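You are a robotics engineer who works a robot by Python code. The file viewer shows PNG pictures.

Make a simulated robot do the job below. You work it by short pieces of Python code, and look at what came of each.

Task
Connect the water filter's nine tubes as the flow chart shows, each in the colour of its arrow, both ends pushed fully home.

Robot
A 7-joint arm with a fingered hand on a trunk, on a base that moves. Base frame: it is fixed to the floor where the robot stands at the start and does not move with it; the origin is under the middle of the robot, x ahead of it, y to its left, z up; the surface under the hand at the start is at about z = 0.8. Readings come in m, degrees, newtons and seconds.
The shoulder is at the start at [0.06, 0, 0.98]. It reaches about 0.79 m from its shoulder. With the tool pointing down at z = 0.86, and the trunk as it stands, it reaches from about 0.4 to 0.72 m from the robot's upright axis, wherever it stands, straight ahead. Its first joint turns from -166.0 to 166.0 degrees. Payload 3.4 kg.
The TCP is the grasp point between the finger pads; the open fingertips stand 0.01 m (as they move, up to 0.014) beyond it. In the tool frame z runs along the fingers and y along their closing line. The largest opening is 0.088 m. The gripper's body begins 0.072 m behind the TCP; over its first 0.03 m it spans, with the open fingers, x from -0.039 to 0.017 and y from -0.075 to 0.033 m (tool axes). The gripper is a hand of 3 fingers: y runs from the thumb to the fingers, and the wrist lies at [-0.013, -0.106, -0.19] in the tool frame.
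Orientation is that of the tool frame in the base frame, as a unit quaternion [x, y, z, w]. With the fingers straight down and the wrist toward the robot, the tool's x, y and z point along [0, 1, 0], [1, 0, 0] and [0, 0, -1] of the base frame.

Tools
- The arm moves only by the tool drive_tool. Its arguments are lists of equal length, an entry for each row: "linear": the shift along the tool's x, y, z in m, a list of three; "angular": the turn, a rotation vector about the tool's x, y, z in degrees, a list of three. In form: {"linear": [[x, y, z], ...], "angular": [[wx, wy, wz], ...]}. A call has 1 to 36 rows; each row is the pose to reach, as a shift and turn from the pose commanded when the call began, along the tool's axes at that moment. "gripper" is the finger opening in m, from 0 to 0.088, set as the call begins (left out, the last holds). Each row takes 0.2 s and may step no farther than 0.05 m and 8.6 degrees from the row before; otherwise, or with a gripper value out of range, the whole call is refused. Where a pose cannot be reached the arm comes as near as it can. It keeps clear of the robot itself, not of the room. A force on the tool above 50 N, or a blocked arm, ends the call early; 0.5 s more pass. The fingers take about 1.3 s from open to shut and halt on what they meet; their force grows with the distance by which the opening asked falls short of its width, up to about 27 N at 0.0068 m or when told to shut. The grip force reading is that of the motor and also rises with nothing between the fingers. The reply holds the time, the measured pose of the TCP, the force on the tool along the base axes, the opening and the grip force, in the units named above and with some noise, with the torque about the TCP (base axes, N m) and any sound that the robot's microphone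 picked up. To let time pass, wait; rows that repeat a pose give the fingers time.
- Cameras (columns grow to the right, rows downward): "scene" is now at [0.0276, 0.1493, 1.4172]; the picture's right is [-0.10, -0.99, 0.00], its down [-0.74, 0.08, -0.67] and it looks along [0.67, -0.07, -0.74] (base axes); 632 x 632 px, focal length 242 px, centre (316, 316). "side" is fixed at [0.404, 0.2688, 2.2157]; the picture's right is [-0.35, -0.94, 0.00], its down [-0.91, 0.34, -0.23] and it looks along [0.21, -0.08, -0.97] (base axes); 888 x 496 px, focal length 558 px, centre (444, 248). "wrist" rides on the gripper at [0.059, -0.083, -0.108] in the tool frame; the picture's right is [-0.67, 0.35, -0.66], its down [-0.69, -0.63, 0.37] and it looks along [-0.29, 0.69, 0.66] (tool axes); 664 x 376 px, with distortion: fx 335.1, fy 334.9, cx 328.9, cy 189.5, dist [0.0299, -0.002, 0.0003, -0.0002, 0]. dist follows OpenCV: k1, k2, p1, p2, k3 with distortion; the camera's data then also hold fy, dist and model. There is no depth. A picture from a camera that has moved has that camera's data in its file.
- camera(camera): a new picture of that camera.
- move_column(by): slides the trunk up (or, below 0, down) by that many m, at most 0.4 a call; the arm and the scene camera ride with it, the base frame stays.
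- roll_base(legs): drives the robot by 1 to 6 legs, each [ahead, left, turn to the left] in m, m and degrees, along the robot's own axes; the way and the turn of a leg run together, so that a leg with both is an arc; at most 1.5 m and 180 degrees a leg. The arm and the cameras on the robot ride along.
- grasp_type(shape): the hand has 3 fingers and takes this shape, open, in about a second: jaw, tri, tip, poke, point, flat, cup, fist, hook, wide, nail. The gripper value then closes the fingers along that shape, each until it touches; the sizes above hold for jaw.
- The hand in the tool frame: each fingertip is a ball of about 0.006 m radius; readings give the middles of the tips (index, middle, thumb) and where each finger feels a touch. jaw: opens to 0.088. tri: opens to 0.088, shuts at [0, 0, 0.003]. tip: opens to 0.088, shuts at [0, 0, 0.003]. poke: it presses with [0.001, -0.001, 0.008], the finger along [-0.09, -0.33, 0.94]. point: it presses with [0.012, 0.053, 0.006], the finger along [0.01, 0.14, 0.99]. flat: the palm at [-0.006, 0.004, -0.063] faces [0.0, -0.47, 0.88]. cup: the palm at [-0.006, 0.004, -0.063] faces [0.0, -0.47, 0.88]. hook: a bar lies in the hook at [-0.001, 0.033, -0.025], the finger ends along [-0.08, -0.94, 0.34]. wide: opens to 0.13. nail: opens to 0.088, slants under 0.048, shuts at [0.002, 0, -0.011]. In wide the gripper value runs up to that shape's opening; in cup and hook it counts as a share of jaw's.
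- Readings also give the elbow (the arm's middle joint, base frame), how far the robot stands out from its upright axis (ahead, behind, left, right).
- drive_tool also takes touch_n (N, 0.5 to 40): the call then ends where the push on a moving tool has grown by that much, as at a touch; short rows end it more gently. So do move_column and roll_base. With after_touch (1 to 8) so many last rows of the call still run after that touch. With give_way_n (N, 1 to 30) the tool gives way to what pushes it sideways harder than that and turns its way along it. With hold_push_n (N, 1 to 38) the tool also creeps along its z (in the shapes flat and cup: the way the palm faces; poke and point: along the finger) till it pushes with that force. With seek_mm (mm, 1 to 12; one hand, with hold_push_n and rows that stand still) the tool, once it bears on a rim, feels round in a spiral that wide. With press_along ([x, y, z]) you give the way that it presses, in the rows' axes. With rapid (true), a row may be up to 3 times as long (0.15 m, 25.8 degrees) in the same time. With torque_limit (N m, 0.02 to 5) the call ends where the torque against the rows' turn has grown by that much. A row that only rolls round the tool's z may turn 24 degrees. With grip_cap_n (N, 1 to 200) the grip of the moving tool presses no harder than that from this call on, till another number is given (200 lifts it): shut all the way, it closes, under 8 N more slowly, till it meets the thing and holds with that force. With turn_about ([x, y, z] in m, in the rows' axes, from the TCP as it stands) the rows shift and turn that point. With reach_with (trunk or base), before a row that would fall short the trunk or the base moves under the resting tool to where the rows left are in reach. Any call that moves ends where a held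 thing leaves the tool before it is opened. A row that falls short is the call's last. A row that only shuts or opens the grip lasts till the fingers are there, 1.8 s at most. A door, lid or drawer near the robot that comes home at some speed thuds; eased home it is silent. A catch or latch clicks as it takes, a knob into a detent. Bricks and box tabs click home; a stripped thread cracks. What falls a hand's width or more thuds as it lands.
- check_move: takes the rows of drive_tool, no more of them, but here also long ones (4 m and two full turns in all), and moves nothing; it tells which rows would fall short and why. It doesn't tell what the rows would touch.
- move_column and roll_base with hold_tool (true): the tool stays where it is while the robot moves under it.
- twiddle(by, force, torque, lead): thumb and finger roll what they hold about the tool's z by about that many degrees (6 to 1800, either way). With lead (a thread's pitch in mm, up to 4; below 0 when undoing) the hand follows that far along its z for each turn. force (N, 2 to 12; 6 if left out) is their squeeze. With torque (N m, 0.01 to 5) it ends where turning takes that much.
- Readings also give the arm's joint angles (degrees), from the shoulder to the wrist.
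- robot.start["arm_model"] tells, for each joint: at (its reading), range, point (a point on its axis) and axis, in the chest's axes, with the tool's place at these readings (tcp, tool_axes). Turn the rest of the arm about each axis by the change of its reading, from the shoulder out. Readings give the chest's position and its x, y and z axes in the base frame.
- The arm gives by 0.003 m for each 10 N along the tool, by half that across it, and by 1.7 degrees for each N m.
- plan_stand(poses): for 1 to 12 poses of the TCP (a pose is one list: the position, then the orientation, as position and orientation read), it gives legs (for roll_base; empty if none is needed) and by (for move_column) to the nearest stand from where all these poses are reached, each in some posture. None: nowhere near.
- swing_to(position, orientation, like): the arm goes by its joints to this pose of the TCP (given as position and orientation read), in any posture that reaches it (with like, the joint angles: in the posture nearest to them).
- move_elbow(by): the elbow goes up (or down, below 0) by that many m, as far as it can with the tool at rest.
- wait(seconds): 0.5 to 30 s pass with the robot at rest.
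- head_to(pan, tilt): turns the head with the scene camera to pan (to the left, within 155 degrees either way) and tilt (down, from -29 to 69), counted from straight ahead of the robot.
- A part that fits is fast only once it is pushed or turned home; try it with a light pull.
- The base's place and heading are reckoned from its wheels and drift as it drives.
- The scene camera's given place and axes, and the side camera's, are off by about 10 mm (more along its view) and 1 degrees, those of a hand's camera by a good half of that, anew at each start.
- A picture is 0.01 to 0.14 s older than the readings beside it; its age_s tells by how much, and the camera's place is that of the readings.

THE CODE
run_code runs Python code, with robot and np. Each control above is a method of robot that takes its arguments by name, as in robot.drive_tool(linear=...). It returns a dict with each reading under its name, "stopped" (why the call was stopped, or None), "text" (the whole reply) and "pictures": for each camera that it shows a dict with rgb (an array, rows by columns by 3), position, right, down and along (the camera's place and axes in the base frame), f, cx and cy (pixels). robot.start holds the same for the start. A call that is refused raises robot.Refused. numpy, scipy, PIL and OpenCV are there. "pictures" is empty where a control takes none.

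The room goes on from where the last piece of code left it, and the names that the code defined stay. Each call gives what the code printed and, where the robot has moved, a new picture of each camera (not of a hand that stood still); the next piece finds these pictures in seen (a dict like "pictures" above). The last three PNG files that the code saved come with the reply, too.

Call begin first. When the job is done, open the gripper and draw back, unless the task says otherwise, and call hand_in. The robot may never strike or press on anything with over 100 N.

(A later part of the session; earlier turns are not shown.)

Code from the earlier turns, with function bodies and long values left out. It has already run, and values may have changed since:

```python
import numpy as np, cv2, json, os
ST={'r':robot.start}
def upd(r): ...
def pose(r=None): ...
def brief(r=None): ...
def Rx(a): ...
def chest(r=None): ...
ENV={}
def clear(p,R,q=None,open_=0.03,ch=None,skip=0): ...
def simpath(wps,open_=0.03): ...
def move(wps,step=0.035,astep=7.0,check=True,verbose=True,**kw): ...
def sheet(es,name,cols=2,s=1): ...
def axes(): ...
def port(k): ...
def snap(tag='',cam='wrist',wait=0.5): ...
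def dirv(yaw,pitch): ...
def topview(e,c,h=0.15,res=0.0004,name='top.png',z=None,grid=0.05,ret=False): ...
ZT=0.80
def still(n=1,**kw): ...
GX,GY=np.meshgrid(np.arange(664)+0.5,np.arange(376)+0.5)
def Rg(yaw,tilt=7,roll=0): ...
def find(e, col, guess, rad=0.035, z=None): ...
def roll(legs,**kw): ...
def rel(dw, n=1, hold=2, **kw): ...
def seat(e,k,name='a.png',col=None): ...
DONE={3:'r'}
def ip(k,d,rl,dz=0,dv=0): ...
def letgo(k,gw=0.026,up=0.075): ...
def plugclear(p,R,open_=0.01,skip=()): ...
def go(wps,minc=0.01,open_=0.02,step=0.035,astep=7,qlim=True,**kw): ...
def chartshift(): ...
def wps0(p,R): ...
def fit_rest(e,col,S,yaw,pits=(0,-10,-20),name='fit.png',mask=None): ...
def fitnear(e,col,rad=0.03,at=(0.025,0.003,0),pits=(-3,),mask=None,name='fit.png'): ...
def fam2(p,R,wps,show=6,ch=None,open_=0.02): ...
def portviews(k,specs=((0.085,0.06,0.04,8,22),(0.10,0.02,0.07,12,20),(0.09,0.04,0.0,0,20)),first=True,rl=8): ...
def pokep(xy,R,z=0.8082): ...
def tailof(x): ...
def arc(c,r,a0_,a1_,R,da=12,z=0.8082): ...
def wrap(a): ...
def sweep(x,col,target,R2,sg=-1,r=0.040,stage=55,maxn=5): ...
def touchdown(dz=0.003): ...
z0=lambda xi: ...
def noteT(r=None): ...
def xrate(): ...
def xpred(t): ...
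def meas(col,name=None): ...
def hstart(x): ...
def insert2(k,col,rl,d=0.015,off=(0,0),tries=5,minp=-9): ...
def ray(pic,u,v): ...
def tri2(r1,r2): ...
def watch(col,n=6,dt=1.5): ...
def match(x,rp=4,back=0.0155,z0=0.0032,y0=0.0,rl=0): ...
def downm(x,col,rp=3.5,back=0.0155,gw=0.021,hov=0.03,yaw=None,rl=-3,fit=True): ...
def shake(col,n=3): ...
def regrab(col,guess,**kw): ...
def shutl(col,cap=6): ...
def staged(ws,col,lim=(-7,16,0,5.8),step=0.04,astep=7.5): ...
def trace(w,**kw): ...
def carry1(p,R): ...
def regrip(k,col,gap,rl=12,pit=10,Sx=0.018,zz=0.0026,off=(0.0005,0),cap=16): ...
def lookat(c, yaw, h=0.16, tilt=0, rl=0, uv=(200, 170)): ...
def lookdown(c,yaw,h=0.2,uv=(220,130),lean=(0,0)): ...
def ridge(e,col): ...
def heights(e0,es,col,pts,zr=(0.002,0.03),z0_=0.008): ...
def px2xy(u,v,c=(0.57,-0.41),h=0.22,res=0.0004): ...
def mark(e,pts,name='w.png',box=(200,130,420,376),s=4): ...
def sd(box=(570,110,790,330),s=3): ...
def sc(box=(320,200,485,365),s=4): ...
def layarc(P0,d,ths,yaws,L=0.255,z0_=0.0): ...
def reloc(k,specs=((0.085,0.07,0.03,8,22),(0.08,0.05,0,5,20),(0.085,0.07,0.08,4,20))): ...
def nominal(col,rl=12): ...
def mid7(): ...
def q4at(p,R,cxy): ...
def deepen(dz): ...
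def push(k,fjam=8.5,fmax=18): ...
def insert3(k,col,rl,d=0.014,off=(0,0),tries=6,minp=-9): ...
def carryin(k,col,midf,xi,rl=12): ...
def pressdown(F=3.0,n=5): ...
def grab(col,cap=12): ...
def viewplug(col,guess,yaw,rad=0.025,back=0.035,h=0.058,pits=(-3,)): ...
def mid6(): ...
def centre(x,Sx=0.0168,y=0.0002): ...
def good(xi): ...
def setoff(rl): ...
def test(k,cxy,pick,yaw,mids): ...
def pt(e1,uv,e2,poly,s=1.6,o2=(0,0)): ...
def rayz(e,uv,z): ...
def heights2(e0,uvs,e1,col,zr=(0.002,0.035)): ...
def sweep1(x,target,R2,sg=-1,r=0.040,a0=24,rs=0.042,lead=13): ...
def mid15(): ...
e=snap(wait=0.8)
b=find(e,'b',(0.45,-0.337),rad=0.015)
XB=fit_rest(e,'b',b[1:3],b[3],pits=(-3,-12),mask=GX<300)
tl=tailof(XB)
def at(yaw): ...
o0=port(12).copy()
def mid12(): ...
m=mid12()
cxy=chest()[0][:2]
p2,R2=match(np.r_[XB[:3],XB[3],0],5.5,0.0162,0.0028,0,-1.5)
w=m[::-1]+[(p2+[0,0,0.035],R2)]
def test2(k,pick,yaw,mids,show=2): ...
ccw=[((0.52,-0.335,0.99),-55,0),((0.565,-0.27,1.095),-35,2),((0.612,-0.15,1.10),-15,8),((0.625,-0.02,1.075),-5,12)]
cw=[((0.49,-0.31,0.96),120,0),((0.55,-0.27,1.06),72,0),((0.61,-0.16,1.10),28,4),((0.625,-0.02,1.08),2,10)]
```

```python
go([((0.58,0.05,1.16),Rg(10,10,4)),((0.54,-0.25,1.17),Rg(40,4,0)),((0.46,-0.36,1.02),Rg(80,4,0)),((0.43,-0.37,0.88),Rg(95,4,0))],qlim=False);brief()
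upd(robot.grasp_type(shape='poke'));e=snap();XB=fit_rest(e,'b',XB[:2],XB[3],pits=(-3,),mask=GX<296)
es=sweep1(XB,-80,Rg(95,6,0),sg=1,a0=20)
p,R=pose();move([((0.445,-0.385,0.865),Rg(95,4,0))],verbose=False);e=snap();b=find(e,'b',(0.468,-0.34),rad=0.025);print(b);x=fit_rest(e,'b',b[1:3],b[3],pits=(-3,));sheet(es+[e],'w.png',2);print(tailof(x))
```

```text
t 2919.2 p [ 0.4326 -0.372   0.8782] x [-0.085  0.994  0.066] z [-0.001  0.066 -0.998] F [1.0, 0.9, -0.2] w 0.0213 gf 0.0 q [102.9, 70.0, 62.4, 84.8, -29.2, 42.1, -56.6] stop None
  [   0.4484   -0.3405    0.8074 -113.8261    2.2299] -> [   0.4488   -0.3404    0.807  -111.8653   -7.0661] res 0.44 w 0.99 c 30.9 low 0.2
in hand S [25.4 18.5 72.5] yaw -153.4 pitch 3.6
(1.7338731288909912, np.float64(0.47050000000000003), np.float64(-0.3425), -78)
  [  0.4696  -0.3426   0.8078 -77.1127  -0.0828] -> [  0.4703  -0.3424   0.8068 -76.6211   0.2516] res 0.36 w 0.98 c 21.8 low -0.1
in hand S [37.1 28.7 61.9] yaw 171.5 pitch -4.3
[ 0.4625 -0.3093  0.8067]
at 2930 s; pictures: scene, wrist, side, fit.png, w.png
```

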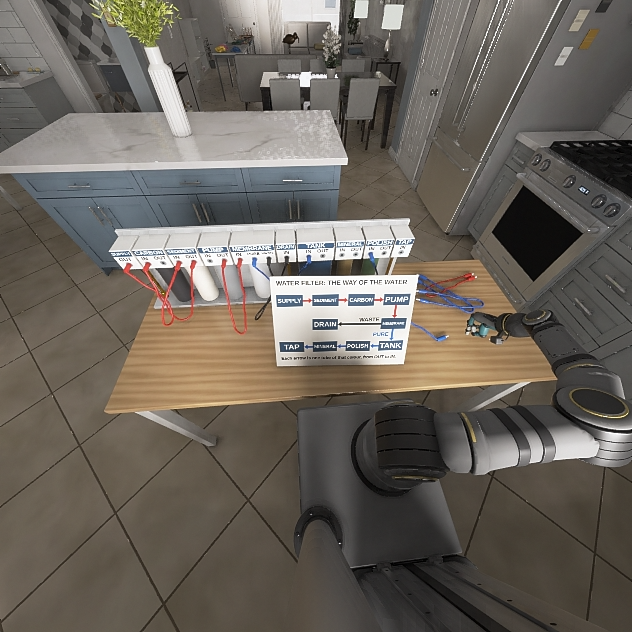

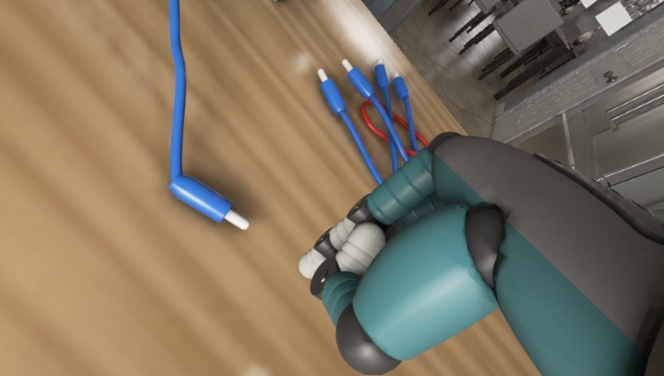

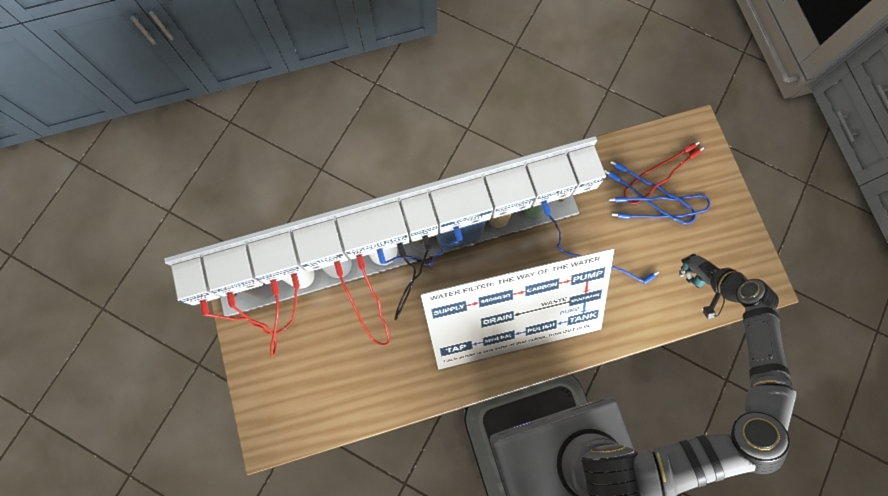

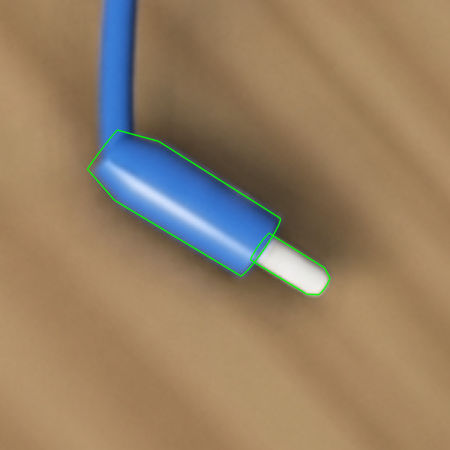

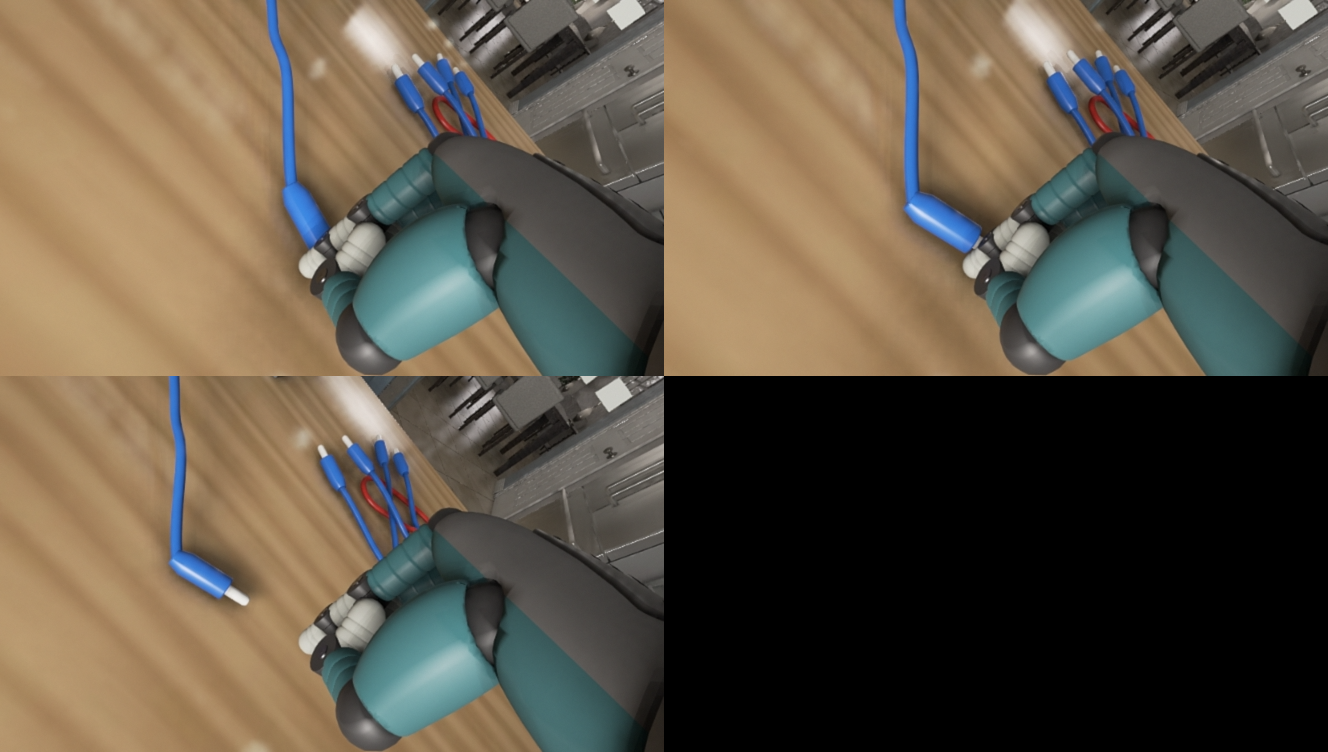

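```python
XB=x.copy();p,R=pose();go([(p+[0,0,0.05],R),((0.47,-0.36,1.04),Rg(70,4,0)),((0.54,-0.28,1.17),Rg(25,4,0)),((0.60,-0.12,1.14),Rg(0,4,4))],qlim=False)
upd(robot.grasp_type(shape='jaw'));still(3,gripper=0.021,grip_cap_n=12)
def mid12(): return [((0.475,-0.345,0.87),Rg(-73,4,0)),((0.52,-0.34,0.99),Rg(-56,4,0)),((0.565,-0.275,1.095),Rg(-36,4,2)),((0.612,-0.15,1.10),Rg(-15,4,8)),((0.625,-0.02,1.075),Rg(-5,4,12)),ip(12,0.04,12,0.012,-0.008)]
nominal('b');m=mid12();p2,R2=match(np.r_[XB[:3],XB[3],0],5.5,0.0162,0.0028,0,-1.5)
def trace2(w,minc=0.012,**kw):
    for a in w:
        s=simpath([a]);assert s[0]['chart']>minc and s[1]<0.002,s
        r=move([a],verbose=False,step=0.04,**kw);print(np.array(a[0]).round(3),r['joint angles'],'chart',clear(*pose(),np.array(r['joint angles']))['chart'],'t',r['time'])
trace2([m[4],m[5],m[4],m[3],m[2],m[1],m[0]]);print(simpath([(p2+[0,0,0.035],R2),(p2,R2)]))
```

```text
[ 0.625 -0.02   1.075] [23.6, 36.3, 45.7, 73.7, -50.0, 87.8, 117.3] chart 0.0426 t 2938.5
[0.634 0.066 1.038] [11.5, 43.4, 45.5, 68.9, -53.1, 90.0, 127.3] chart 0.0386 t 2939.7
[ 0.625 -0.02   1.075] [22.9, 35.9, 44.8, 73.0, -49.0, 87.8, 116.6] chart 0.0438 t 2940.8
[ 0.612 -0.15   1.1  ] [31.6, 37.4, 39.2, 64.4, -51.2, 90.5, 108.2] chart 0.0544 t 2942.2
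[ 0.565 -0.275  1.095] [35.3, 44.7, 30.7, 52.5, -54.9, 97.2, 112.1] chart 0.0824 t 2943.6
[ 0.52 -0.34  0.99] [40.5, 56.1, 25.7, 52.0, -54.2, 94.9, 127.6] chart 0.0778 t 2945.0
[ 0.475 -0.345  0.87 ] [44.4, 66.0, 22.8, 57.2, -50.3, 88.3, 146.9] chart 0.0315 t 2947.1
({'table': 0.0041, 'unit': 0.067, 'chart': 0.008}, 0.0, array([ 42.,  72.,  21.,  58., -51.,  85., 156.]), 16.4)
at 2947 s; pictures: scene, wrist, side
```

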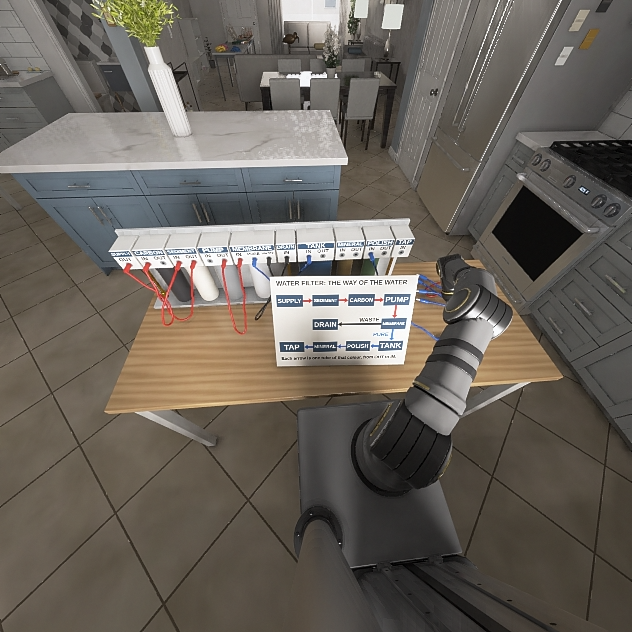

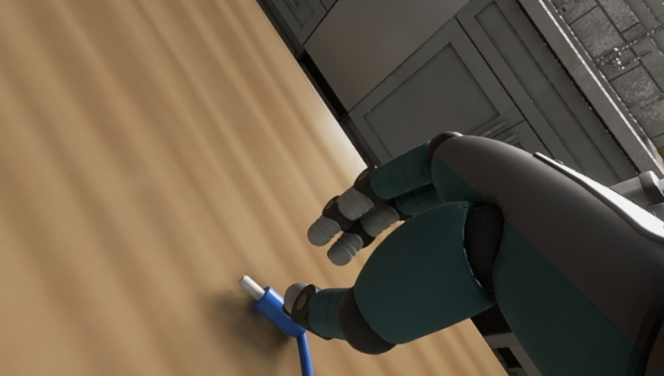

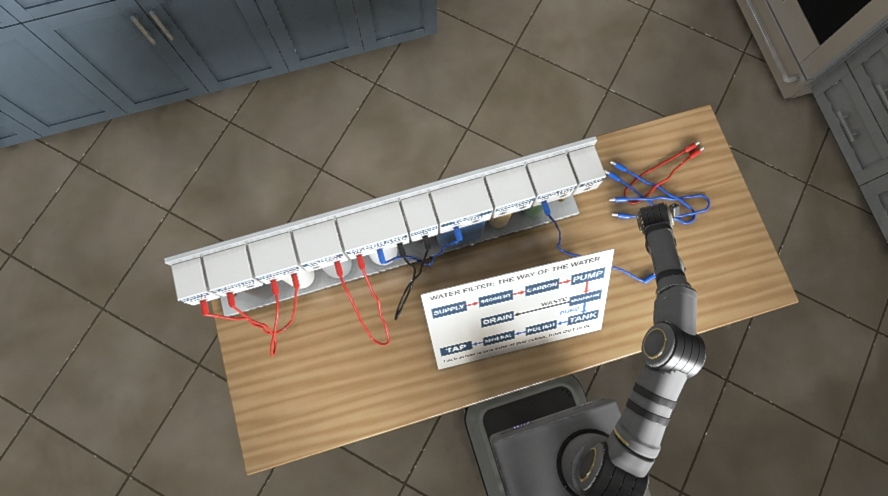

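```python
move([(p2+[0,0,0.04]-R2[:,0]*0.008,R2)],verbose=False);e=snap();XB=fit_rest(e,'b',XB[:2],XB[3],pits=(-3,),mask=GX<352,name=None)
x=downm(XB,'b',rp=6,rl=-1.5,gw=0.020,back=0.0162);print(clear(*pose(),np.array(ST['r']['joint angles'])),chartshift())
centre(x);pressdown(3.0);xi=grab('b')
if good(xi): res_=carryin(12,'b',mid12,xi)
```

```text
[  0.4692  -0.3424   0.8053 -72.2029  11.7366] -> [  0.4701  -0.3423   0.807  -76.9158   0.6678] res 0.42 w 0.80 c 31.0 low -0.1
in hand S [21.2 -0.2 43. ] yaw 0.1 pitch 4.7
down z 0.8090 q [42.5, 72.3, 21.7, 58.0, -51.2, 85.0, 156.0] touch [None, [-0.0128, 0.014, 0.0093], None]
  [  0.4692  -0.3423   0.8062 -67.4653  11.3561] -> [  0.4697  -0.3421   0.8066 -76.6642   0.    ] res 0.43 w 0.77 c 33.7 low -0.2
in hand S [15.9  1.1  4.6] yaw -0.2 pitch 6.0
{'table': 0.0035, 'unit': 0.0661, 'chart': 0.0082} [(0.19, 1.4, -19.2), (0.42, 2.4, 15.4), (0.51, 13.9, 11.0)]
pressed 2.8 z 0.8090 [None, [-0.013, 0.0136, 0.0096], [-0.0049, -0.0183, 0.0104]]
press [-0.1, -0.2, 5.61] [[0.0049, 0.0084, 0.003], [-0.0111, 0.0073, 0.0061], [-0.0003, -0.0069, 0.0031]]
  ih tip [30.2  0.7  7.1] yaw 0.5 pitch 6.2 z0 3.8 Sx 15.3 ty 2.4 y0 0.4 zt 3.6 res 0.37 w 0.84
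z0 3.82
2964.3 [11.3, 42.1, 44.6, 70.9, -52.8, 87.4, 127.6] [[0.0056, 0.0072, 0.0036], [-0.0082, 0.0071, 0.0029], [0.0006, -0.0066, 0.0025]] None
  t 2965.0 tip [31.5 -0.3  7.3] yaw -1.1 pitch 7.1 z0 3.4 Sx 16.6 res 0.29 w 0.95 rate 0.07
  t 2966.8 tip [31.3 -0.2  7.3] yaw -0.7 pitch 6.9 z0 3.5 Sx 16.5 res 0.29 w 0.92 rate -0.00
  try 0 off [0. 0.] t 2970.1 tip [ 1.7 -0.1 -0.3] F 1.8 stop
    on [ 1.8 -0.4  0.1] F 3.2
  t 2974.0 tip [31.4 -0.1  7.6] yaw -0.7 pitch 8.3 z0 3.1 Sx 16.5 res 0.31 w 0.89 rate 0.08
  try 1 off [1.  1.5] t 2978.1 tip [5.5 2.3 1.8] F 1.4 stop
 tip [5.1 2.6 3.4] F [-2.1 -0.6  0.2] gf 16.1 heard None tx [5.3, -7.6, 0.2] 
 tip [5.7 2.  2.6] F [-3.9 -1.2 -0.4] gf 16.0 heard None tx [4.9, -8.7, -0.5] 
 tip [7.1 0.6 3.4] F [-3.7 -0.4  0.2] gf 16.5 heard None tx [4.2, -8.2, -0.9] 
 tip [8.5 1.1 3.6] F [-3.4 -1.  -0.5] gf 16.2 heard None tx [4.3, -8.1, -1.3] 
 tip [10.6  1.3  4.3] F [-4.9 -0.7 -0.2] gf 16.1 heard None tx [3.5, -8.7, -0.9] 
 tip [10.2  0.1  3.6] F [-6.2 -0.4  0.1] gf 15.8 heard None tx [4.2, -9.7, -1.2] 
 tip [12.1 -1.1  3. ] F [-8.4 -0.7  0.1] gf 15.6 heard None tx [6.1, -9.7, -0.9] 
 tip [12.   0.5  2.1] F [-10.4  -1.5  -0.3] gf 16.1 heard None tx [5.7, -9.5, -0.6] 
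 tip [13.4  0.4  2.2] F [-12.6  -1.   -0.5] gf 15.3 heard None tx [4.4, -10.1, -2.4] 
 tip [15.1  0.9  2.7] F [-14.8  -1.4  -1.4] gf 15.8 heard None tx [5.3, -10.2, -1.7] 
 tip [16.9 -1.3  0.1] F [-11.5   0.3   0.2] gf 15.6 heard snap tx [4.6, -10.0, -0.3] 
snap
more tip [17.4 -1.3  0.3] F [-10.9   0.9   0.4] gf 16.0 heard None tx [5.1, -10.4, -0.7] 
pull tip [14.2  0.1  0.9] F [4.6 2.7 0.4] gf 15.7 heard None tx [5.5, -8.7, 1.2] 
done
at 2993 s; pictures: scene, wrist, side, fit.png, ih.png, a.png
```

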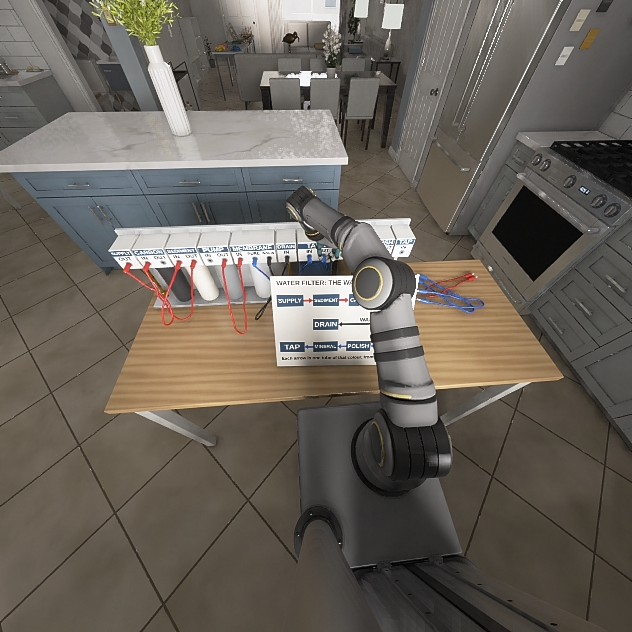

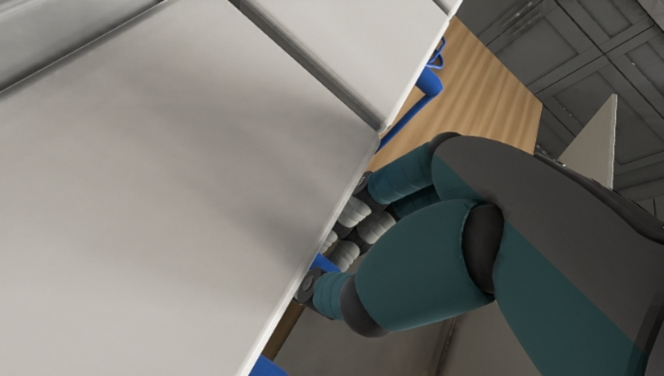

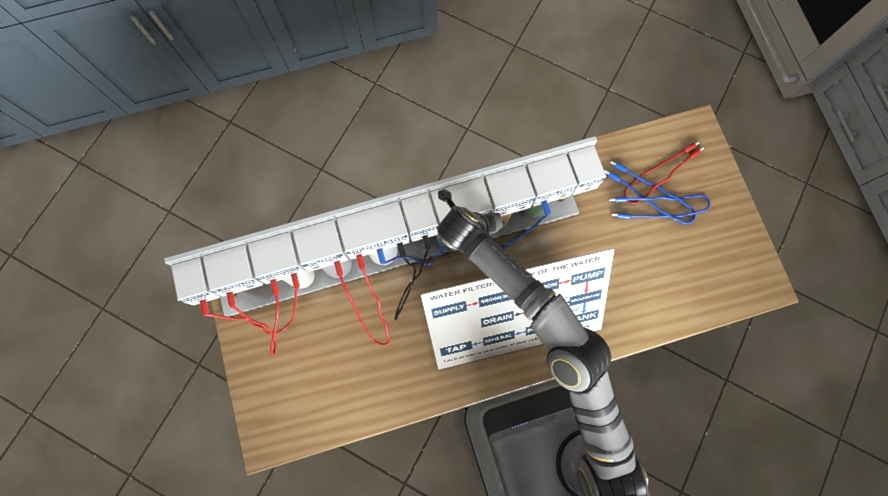

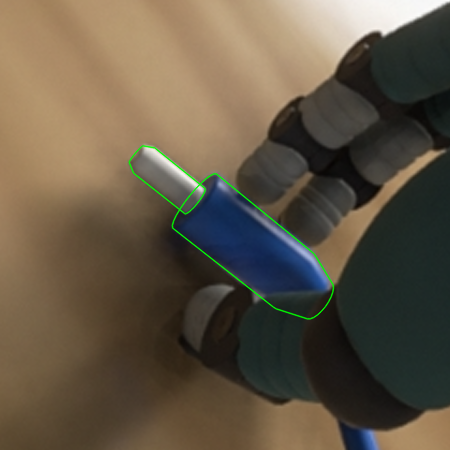

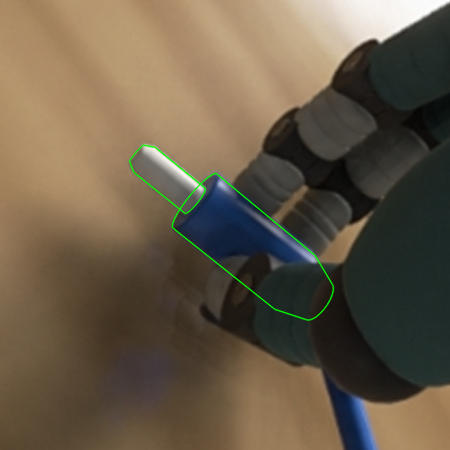

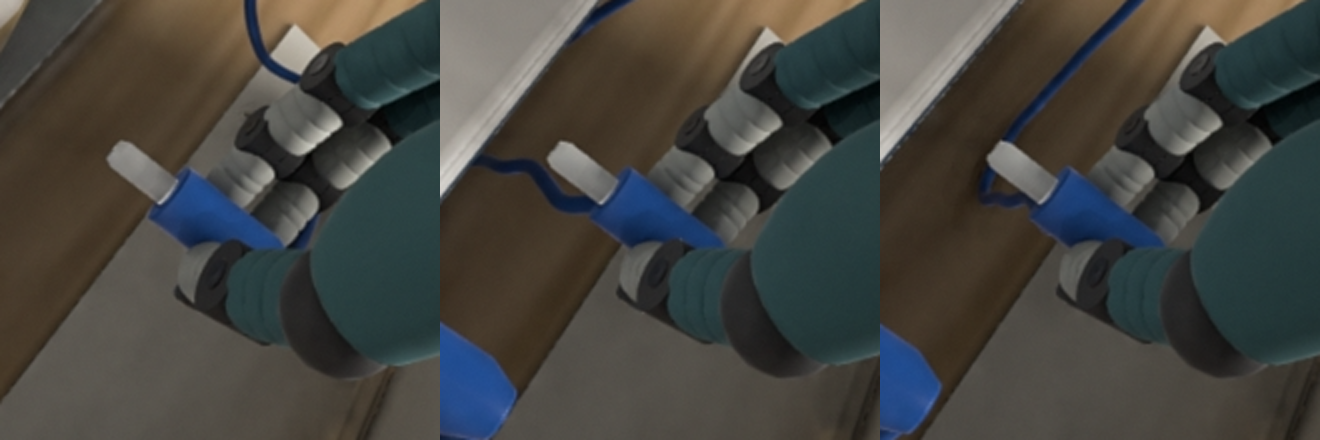

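```python
letgo(12,gw=0.022,up=0.05)
N,V,Z=axes()
go((port(12)-N*0.085+Z*0.065+V*0.02,Rg(2,20,10)),minc=0.006,qlim=False)
e=snap(); seat(e,12); print(DONE)
```

```text
{3: 'r', 8: 'b', 11: 'b', 9: 'k', 10: 'k', 0: 'r', 4: 'r', 1: 'r', 7: 'r', 6: 'r', 15: 'b', 12: 'b'}
at 2999 s; pictures: scene, wrist, side, a.png
```

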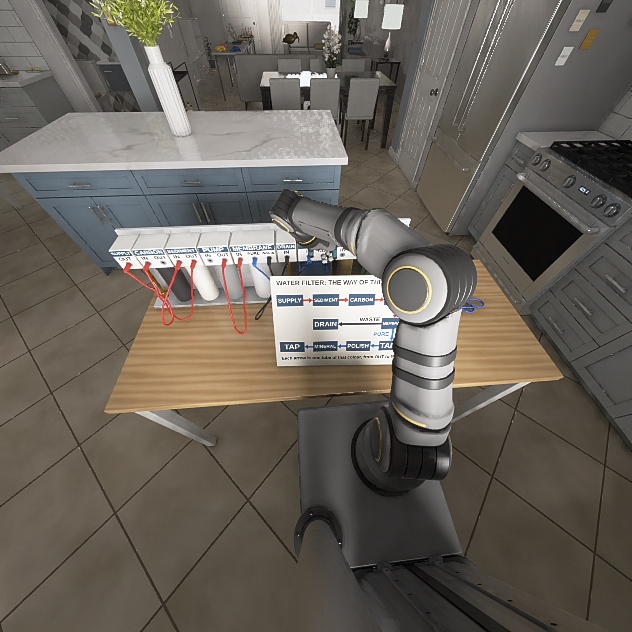

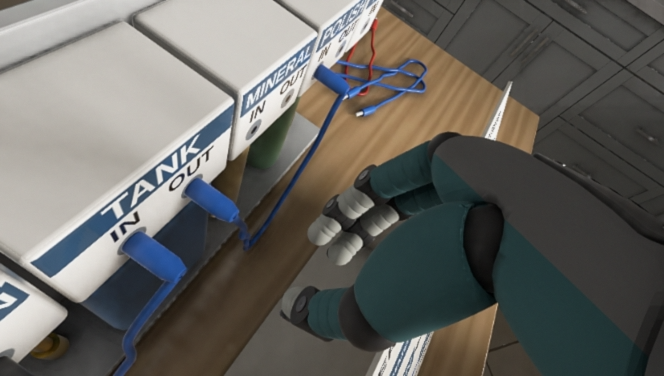

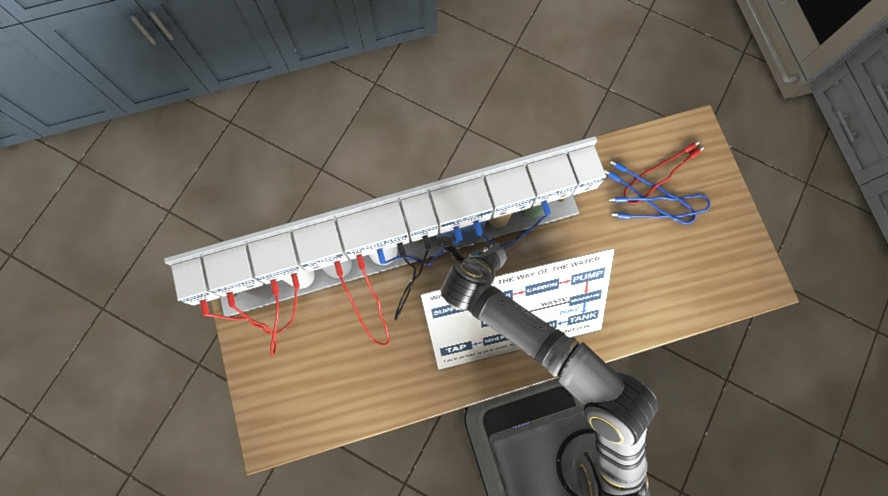

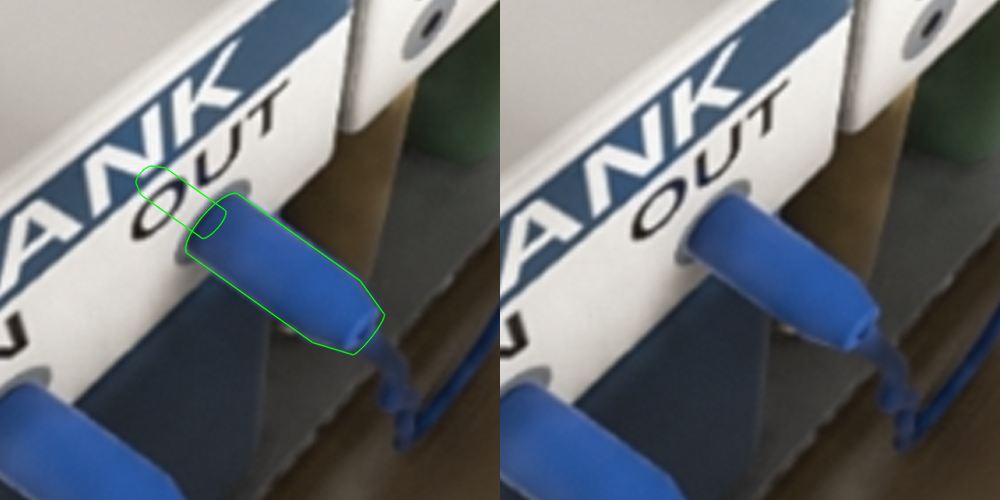

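```python
print(pose(),chest(),ST['r']['joint angles']);print({k:(v[0].round(3),np.round(v[2],3)) for k,v in ENV.items()})
for k in range(12,18): print(k,port(k))
```

```text
(array([0.6204, 0.0998, 1.0888]), array([[ 0.9429,  0.0291,  0.3318],
       [-0.0291, -0.9852,  0.1689],
       [ 0.3318, -0.1689, -0.9281]])) (array([0.0732, 0.0209, 1.1039]), array([[ 0.999 ,  0.0439, -0.0001],
       [-0.0439,  0.999 ,  0.0007],
       [ 0.0001, -0.0007,  1.    ]])) [8.2, 26.7, 41.4, 84.8, -51.2, 77.9, 136.6]
{'table': (array([0.6  , 0.053, 0.775]), array([0.287, 0.72 , 0.02 ])), 'unit': (array([0.761, 0.24 , 0.935]), array([0.045, 0.478, 0.137])), 'chart': (array([0.49 , 0.038, 0.932]), array([0.213, 0.152, 0.003]))}
12 [0.7065 0.0704 1.0218]
13 [0.7029 0.0066 1.0218]
14 [ 0.7003 -0.0392  1.0218]
15 [ 0.6974 -0.0891  1.0218]
16 [ 0.6948 -0.135   1.0218]
17 [ 0.6915 -0.1926  1.0218]
at 2999 s; pictures: none, as the robot has not moved
```

```python
go([((0.60,0.09,1.16),Rg(0,12,5)),((0.54,0.04,1.20),Rg(-5,5,0))],qlim=False)
brief()
roll([[-0.014,0,0],[-0.007,-0.262,0]])
brief()
```

```text
t 3001.0 p [0.5434 0.0385 1.1996] x [ 0.993 -0.08   0.088] z [ 0.088 -0.006 -0.996] F [0.0, 0.7, 0.6] w 0.021 gf 0.1 q [11.2, 18.3, 41.6, 74.4, -46.9, 105.6, 117.0] stop None
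roll stop: None None
chest [ 0.0415 -0.2409  1.1054] hdg -2.47
t 3004.4 p [ 0.5117 -0.2212  1.1995] x [ 0.993 -0.08   0.088] z [ 0.088 -0.006 -0.996] F [-0.3, 0.0, -0.3] w 0.021 gf 0.0 q [11.1, 18.4, 41.6, 74.3, -46.9, 105.5, 117.0] stop None
at 3004 s; pictures: scene, wrist, side
```

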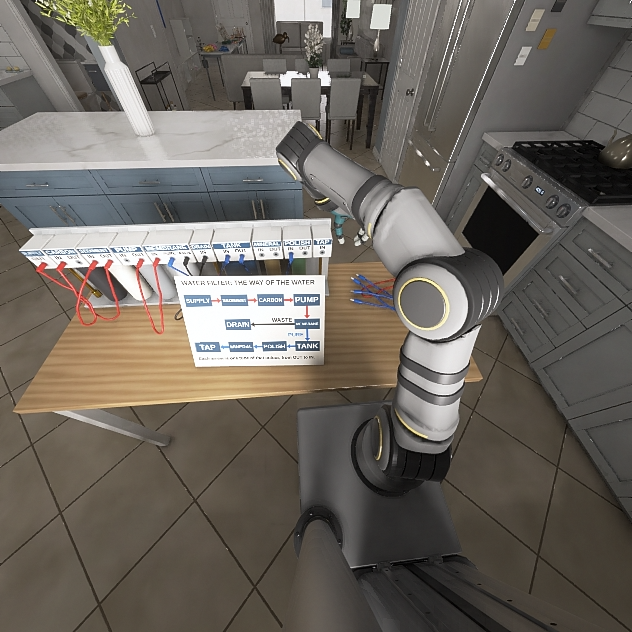

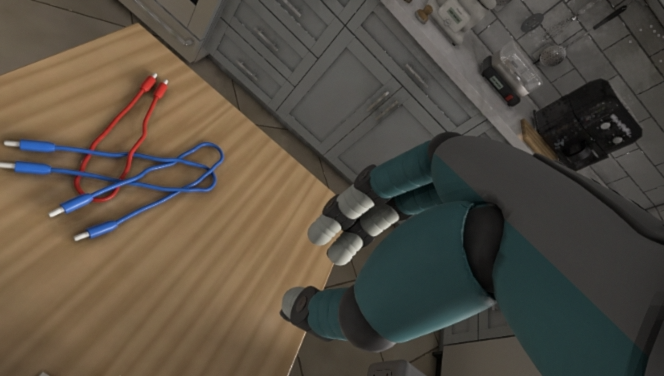

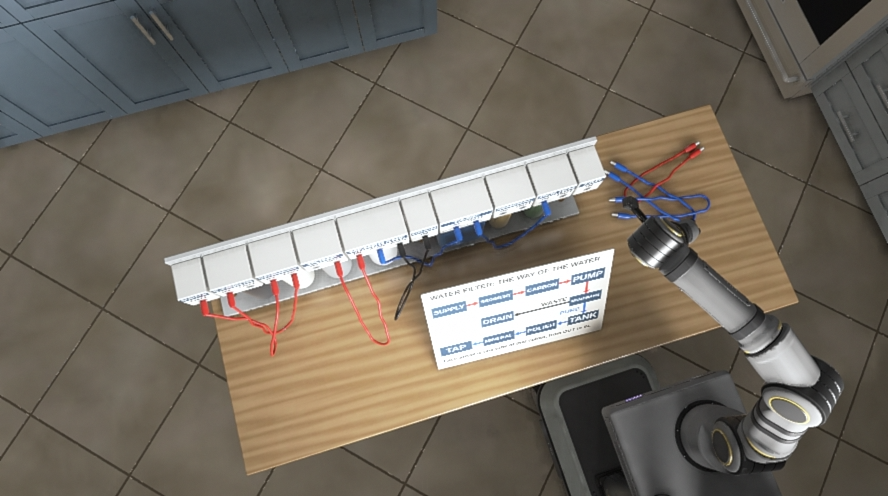

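```python
robot.grasp_type(shape='tip'); still(2,gripper=0.014)
p,R=lookdown((0.65,-0.45),-15,h=0.24,uv=(190,150))
print(p,simpath([((0.53,-0.32,1.12),Rg(-10,0,0)),(p,R)]))
go([((0.53,-0.32,1.12),Rg(-10,0,0)),(p,R)],qlim=False)
e0=snap(); topview(e0,(0.67,-0.45),h=0.16,res=0.0004); brief()
```

```text
[ 0.5816 -0.4339  0.9145] ({'table': 0.0974, 'unit': 0.123, 'chart': 0.1079}, 0.0, array([ 40.,  58.,  35.,  63., -32.,  72.,  94.]), 11.4)
t 3011.1 p [ 0.5803 -0.4356  0.9137] x [ 0.969 -0.235 -0.073] z [ 0.081  0.584 -0.808] F [0.2, -0.7, -0.7] w 0.0118 gf 0.1 q [40.4, 57.9, 33.9, 62.6, -31.5, 71.9, 93.4] stop None
at 3011 s; pictures: scene, wrist, side, top.png
```

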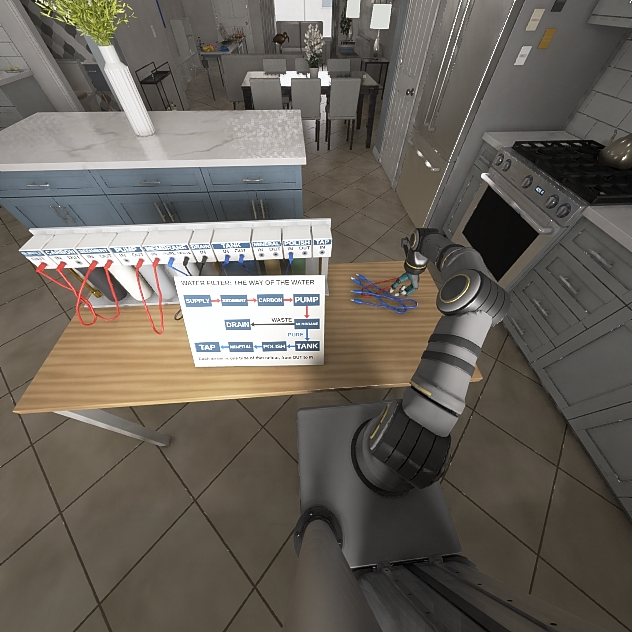

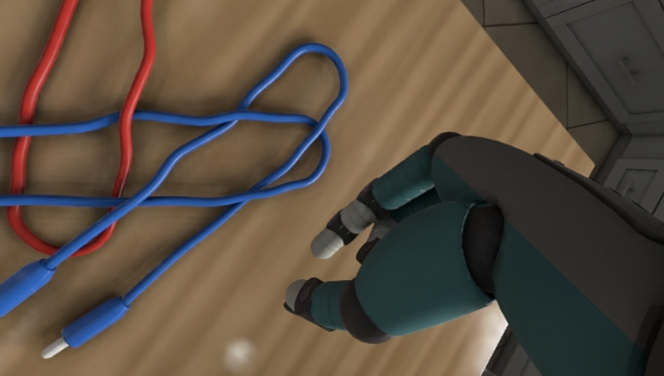

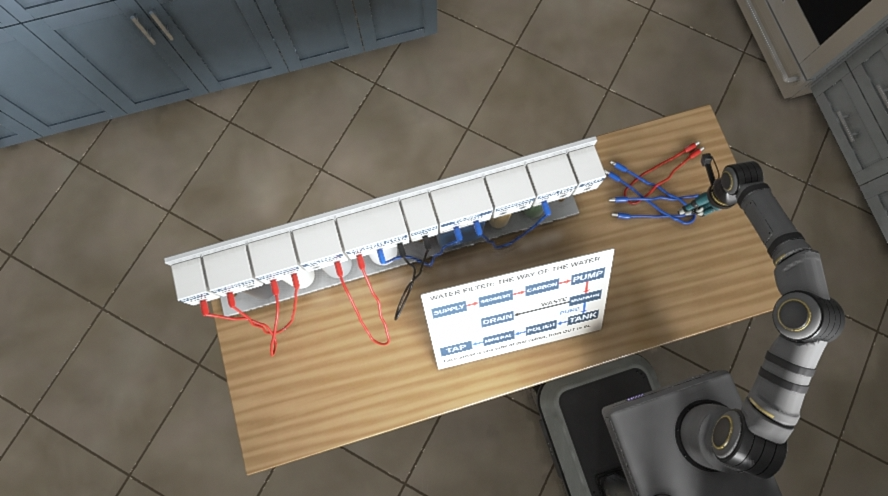

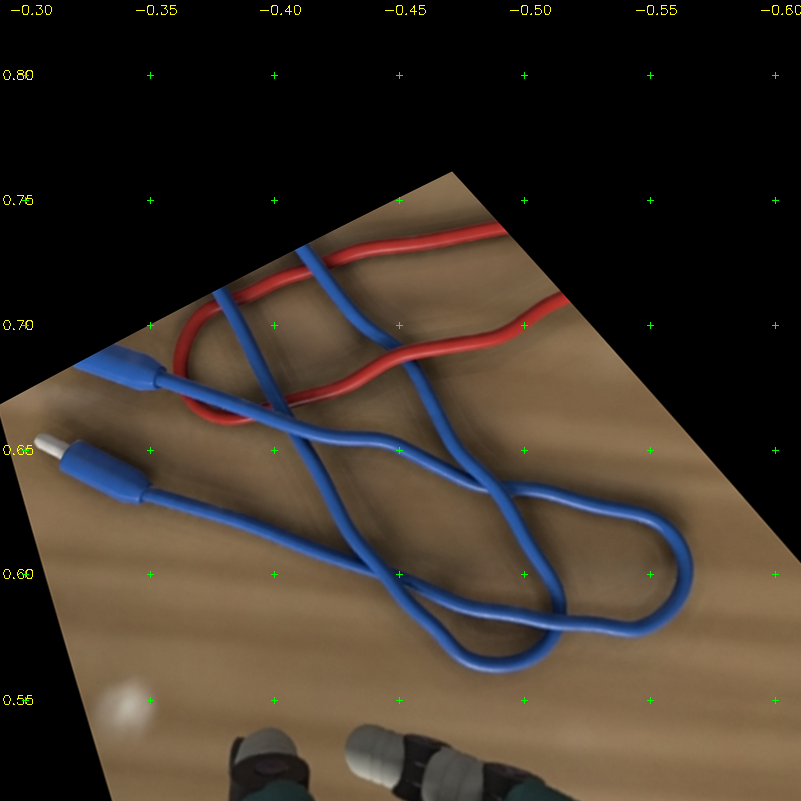

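```python
p,R=lookat((0.585,-0.53),-55,h=0.15,uv=(200,170))
print(p,simpath([((0.58,-0.47,0.92),Rg(-35,0,0)),(p,R)]))
go([((0.58,-0.47,0.92),Rg(-35,0,0)),(p,R)],qlim=False)
e1=snap(); topview(e1,(0.59,-0.52),h=0.07,res=0.0002,grid=0.02); brief()
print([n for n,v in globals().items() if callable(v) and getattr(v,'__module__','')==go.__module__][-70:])
```

```text
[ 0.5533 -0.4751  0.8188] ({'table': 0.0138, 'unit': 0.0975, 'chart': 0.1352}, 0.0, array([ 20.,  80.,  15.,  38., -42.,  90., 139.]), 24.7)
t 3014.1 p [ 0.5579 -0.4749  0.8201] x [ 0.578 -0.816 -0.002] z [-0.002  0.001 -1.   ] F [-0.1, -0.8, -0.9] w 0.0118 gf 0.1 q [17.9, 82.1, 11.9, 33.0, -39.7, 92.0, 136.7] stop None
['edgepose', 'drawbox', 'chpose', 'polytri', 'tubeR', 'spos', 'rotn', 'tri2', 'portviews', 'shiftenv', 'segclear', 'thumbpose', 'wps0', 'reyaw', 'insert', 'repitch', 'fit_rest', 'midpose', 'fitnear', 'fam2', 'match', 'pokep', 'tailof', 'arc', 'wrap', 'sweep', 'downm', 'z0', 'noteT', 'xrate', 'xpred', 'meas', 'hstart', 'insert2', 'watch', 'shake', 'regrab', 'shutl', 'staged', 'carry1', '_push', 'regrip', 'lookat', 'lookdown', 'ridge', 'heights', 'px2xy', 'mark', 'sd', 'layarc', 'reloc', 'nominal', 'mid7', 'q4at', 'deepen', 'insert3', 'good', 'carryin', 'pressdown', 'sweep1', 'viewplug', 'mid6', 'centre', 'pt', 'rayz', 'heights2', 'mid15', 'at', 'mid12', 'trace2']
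at 3014 s; pictures: scene, wrist, side, top.png
```

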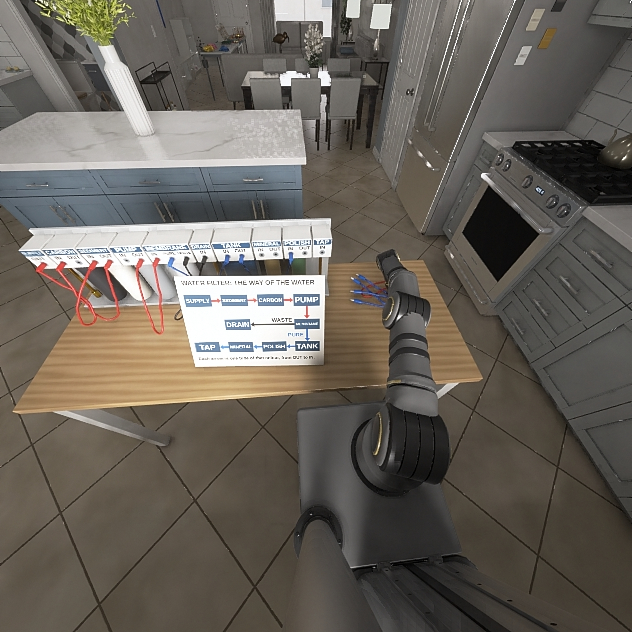

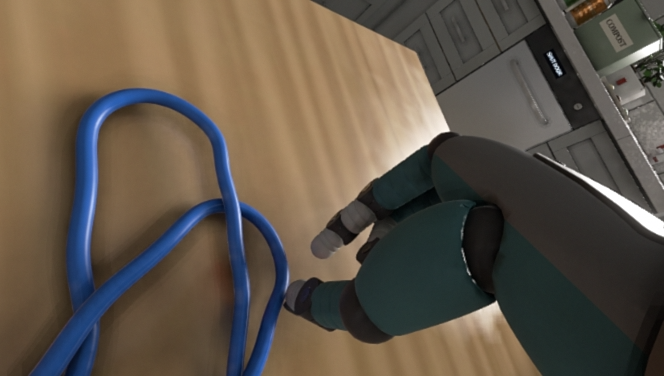

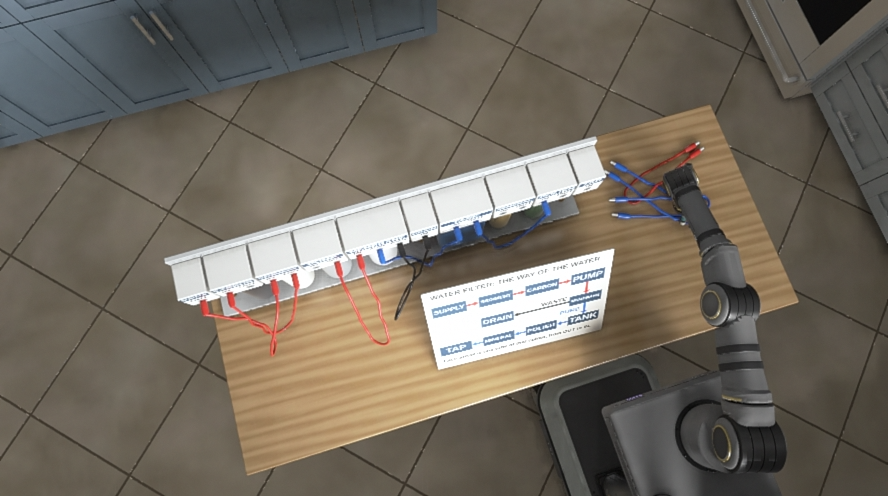

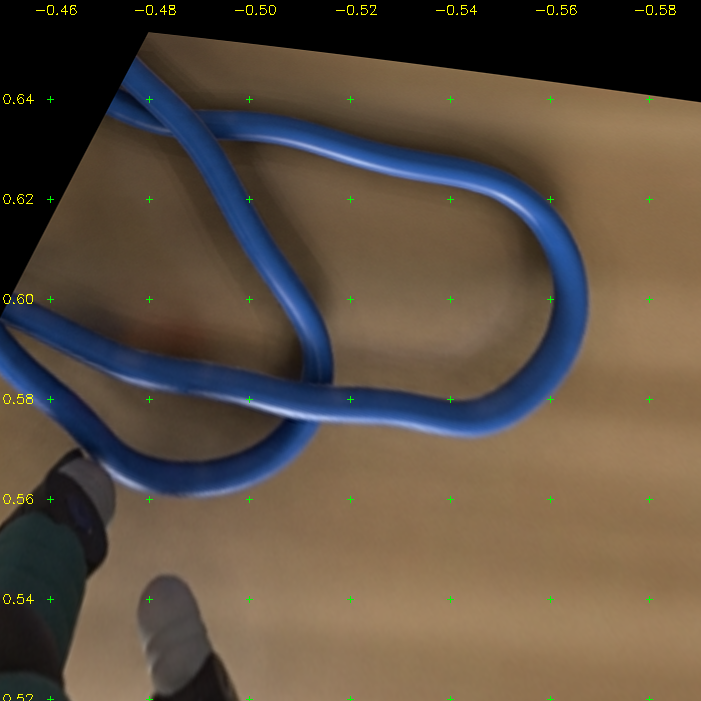

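```python
rel([0,0,0.03],2,1)
print(ZT)
heights2(e1,[(238,260),(233,215),(226,185),(222,165),(219,145),(208,125),(180,104),(135,96),(95,118),(87,170),(84,220),(270,235),(283,270)],e0,'b')
print(ST['r']['fingertips'] if 'fingertips' in ST['r'] else ST['r'].keys())
```

```text
0.8
(238, 260) [([0.5859, -0.4893, 0.8075], 3.9)]
(233, 215) [([0.5817, -0.5079, 0.807], 5.0)]
(226, 185) [([0.5821, -0.5207, 0.8095], 3.3)]
(222, 165) [([0.5813, -0.5296, 0.81], 3.3)]
(219, 145) [([0.58, -0.5388, 0.8105], 3.4)]
(208, 125) [([0.5825, -0.5482, 0.811], 3.6)]
(180, 104) [([0.5911, -0.5586, 0.8095], 3.3)]
(135, 96) [([0.606, -0.5631, 0.8055], 3.8)]
(95, 118) [([0.6226, -0.5497, 0.81], 4.3)]
(87, 170) [([0.6269, -0.5332, 0.804], 4.3)]
(84, 220) [([0.6316, -0.5149, 0.8075], 4.2)]
(270, 235) [([0.5648, -0.4963, 0.804], 3.5)]
(283, 270) [([0.5667, -0.4795, 0.8075], 3.4)]
[[0.0002, 0.0134, 0.0039], [-0.0067, -0.0034, -0.0397], [0.0002, -0.0142, 0.003]]
at 3015 s; pictures: scene, wrist, side
```

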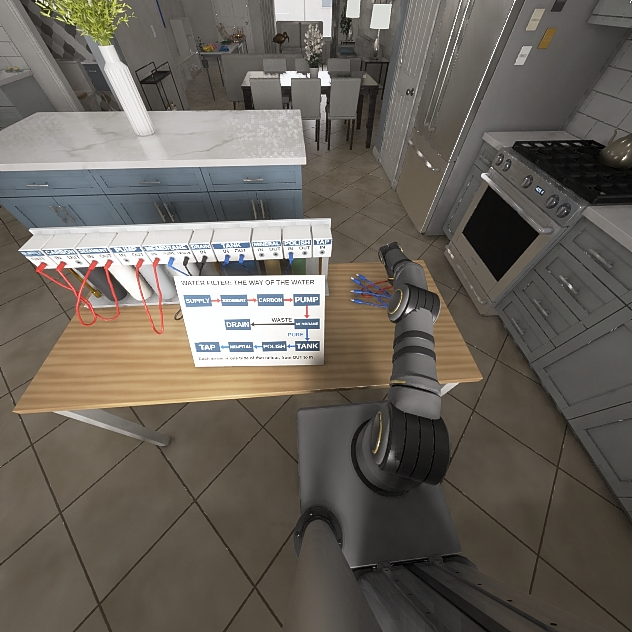

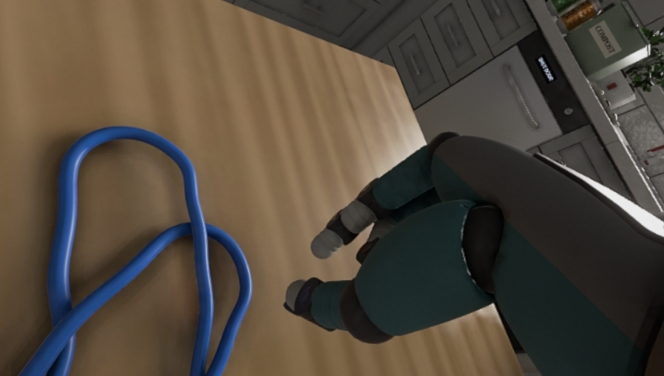

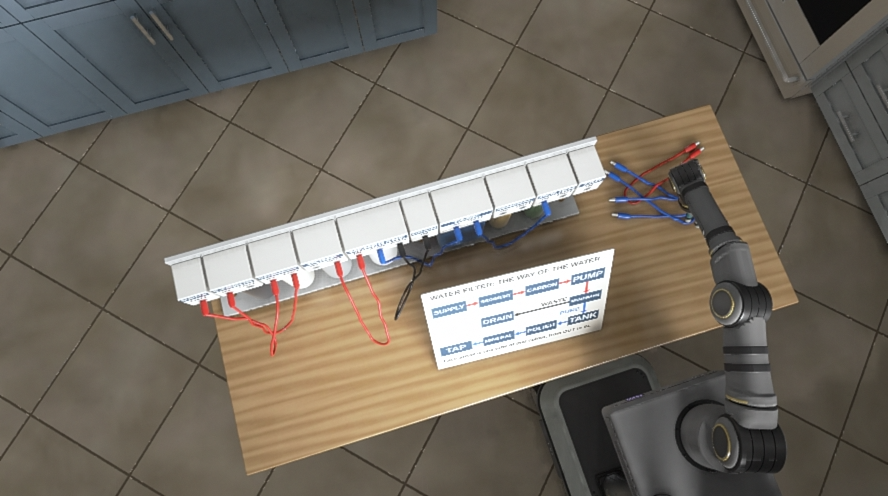

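```python
for cxy in ((0.04,-0.24),(0.04,-0.36),(0.038,-0.45),(0.035,-0.5)):
    print(cxy,[ (y,q4at(np.array([0.584,-0.55,0.81]),Rg(y,0,0),cxy)) for y in (-50,-60,-90)])
for cxy in ((0.06,-0.135),(0.06,-0.10),(0.055,-0.17)):
    print(cxy,[ (k,q4at(*ip(k,-0.018,12),cxy)) for k in (13,14,16,17)])
print(ENV['table'])
print(ST['r']['text'])
```

```text
(0.04, -0.24) [(-50, (np.float64(4.0), 0.0312)), (-60, (np.float64(4.0), 0.0451)), (-90, (np.float64(19.0), 0.0781))]
(0.04, -0.36) [(-50, (np.float64(14.0), 0.0012)), (-60, (np.float64(6.0), 0.0148)), (-90, (np.float64(19.0), 0.0421))]
(0.038, -0.45) [(-50, (np.float64(31.0), 0.0)), (-60, (np.float64(20.0), 0.0059)), (-90, (np.float64(6.0), 0.0277))]
(0.035, -0.5) [(-50, (np.float64(26.0), 0.0001)), (-60, (np.float64(21.0), 0.0083)), (-90, (np.float64(5.0), 0.0252))]
(0.06, -0.135) [(13, (np.float64(4.0), 0.0108)), (14, (np.float64(30.0), 0.0)), (16, (np.float64(52.0), 0.0001)), (17, (np.float64(56.0), 0.0))]
(0.06, -0.1) [(13, (np.float64(15.0), 0.0002)), (14, (np.float64(40.0), 0.0)), (16, (np.float64(54.0), 0.0)), (17, (np.float64(56.0), 0.0))]
(0.055, -0.17) [(13, (np.float64(4.0), 0.0261)), (14, (np.float64(4.0), 0.0094)), (16, (np.float64(45.0), 0.0)), (17, (np.float64(52.0), 0.0))]
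(array([0.6003, 0.0534, 0.775 ]), array([[ 0.9978,  0.0663,  0.    ],
       [-0.0663,  0.9978, -0.    ],
       [-0.    ,  0.    ,  1.    ]]), array([0.287, 0.72 , 0.02 ]))
time: 3015.3
position: [0.5567, -0.4756, 0.8513]
orientation: [0.888, -0.459, -0.001, 0.0]
wrist_force: [0.3, 0.0, 0.7]
ft_torque: [0.03, 0.02, 0.0]
width: 0.0118
finger_force: 0.0
shape: tip
fingertips: [[0.0002, 0.0134, 0.0039], [-0.0067, -0.0034, -0.0397], [0.0002, -0.0142, 0.003]]
joint angles: [20.0, 76.3, 16.0, 38.8, -43.0, 93.3, 137.8]
elbow: [0.3475, -0.3333, 1.1366]
joints allow a turn about the tool's z of: [0.0, -230.0]
trunk travel left (down, up): [-0.579, 0.011]
robot x, y, heading: [0.0473, -0.2442, -2.4]
stands out: [0.659, 0.278, 0.266, 0.273]
chest position: [0.0425, -0.2408, 1.1055]
chest axes: [[0.9991, -0.0431, -0.0002], [0.0431, 0.9991, -0.0002], [0.0002, 0.0002, 1.0]]
head pan, tilt: [-5.0, 54.9]
at 3015 s; pictures: none, as the robot has not moved
```

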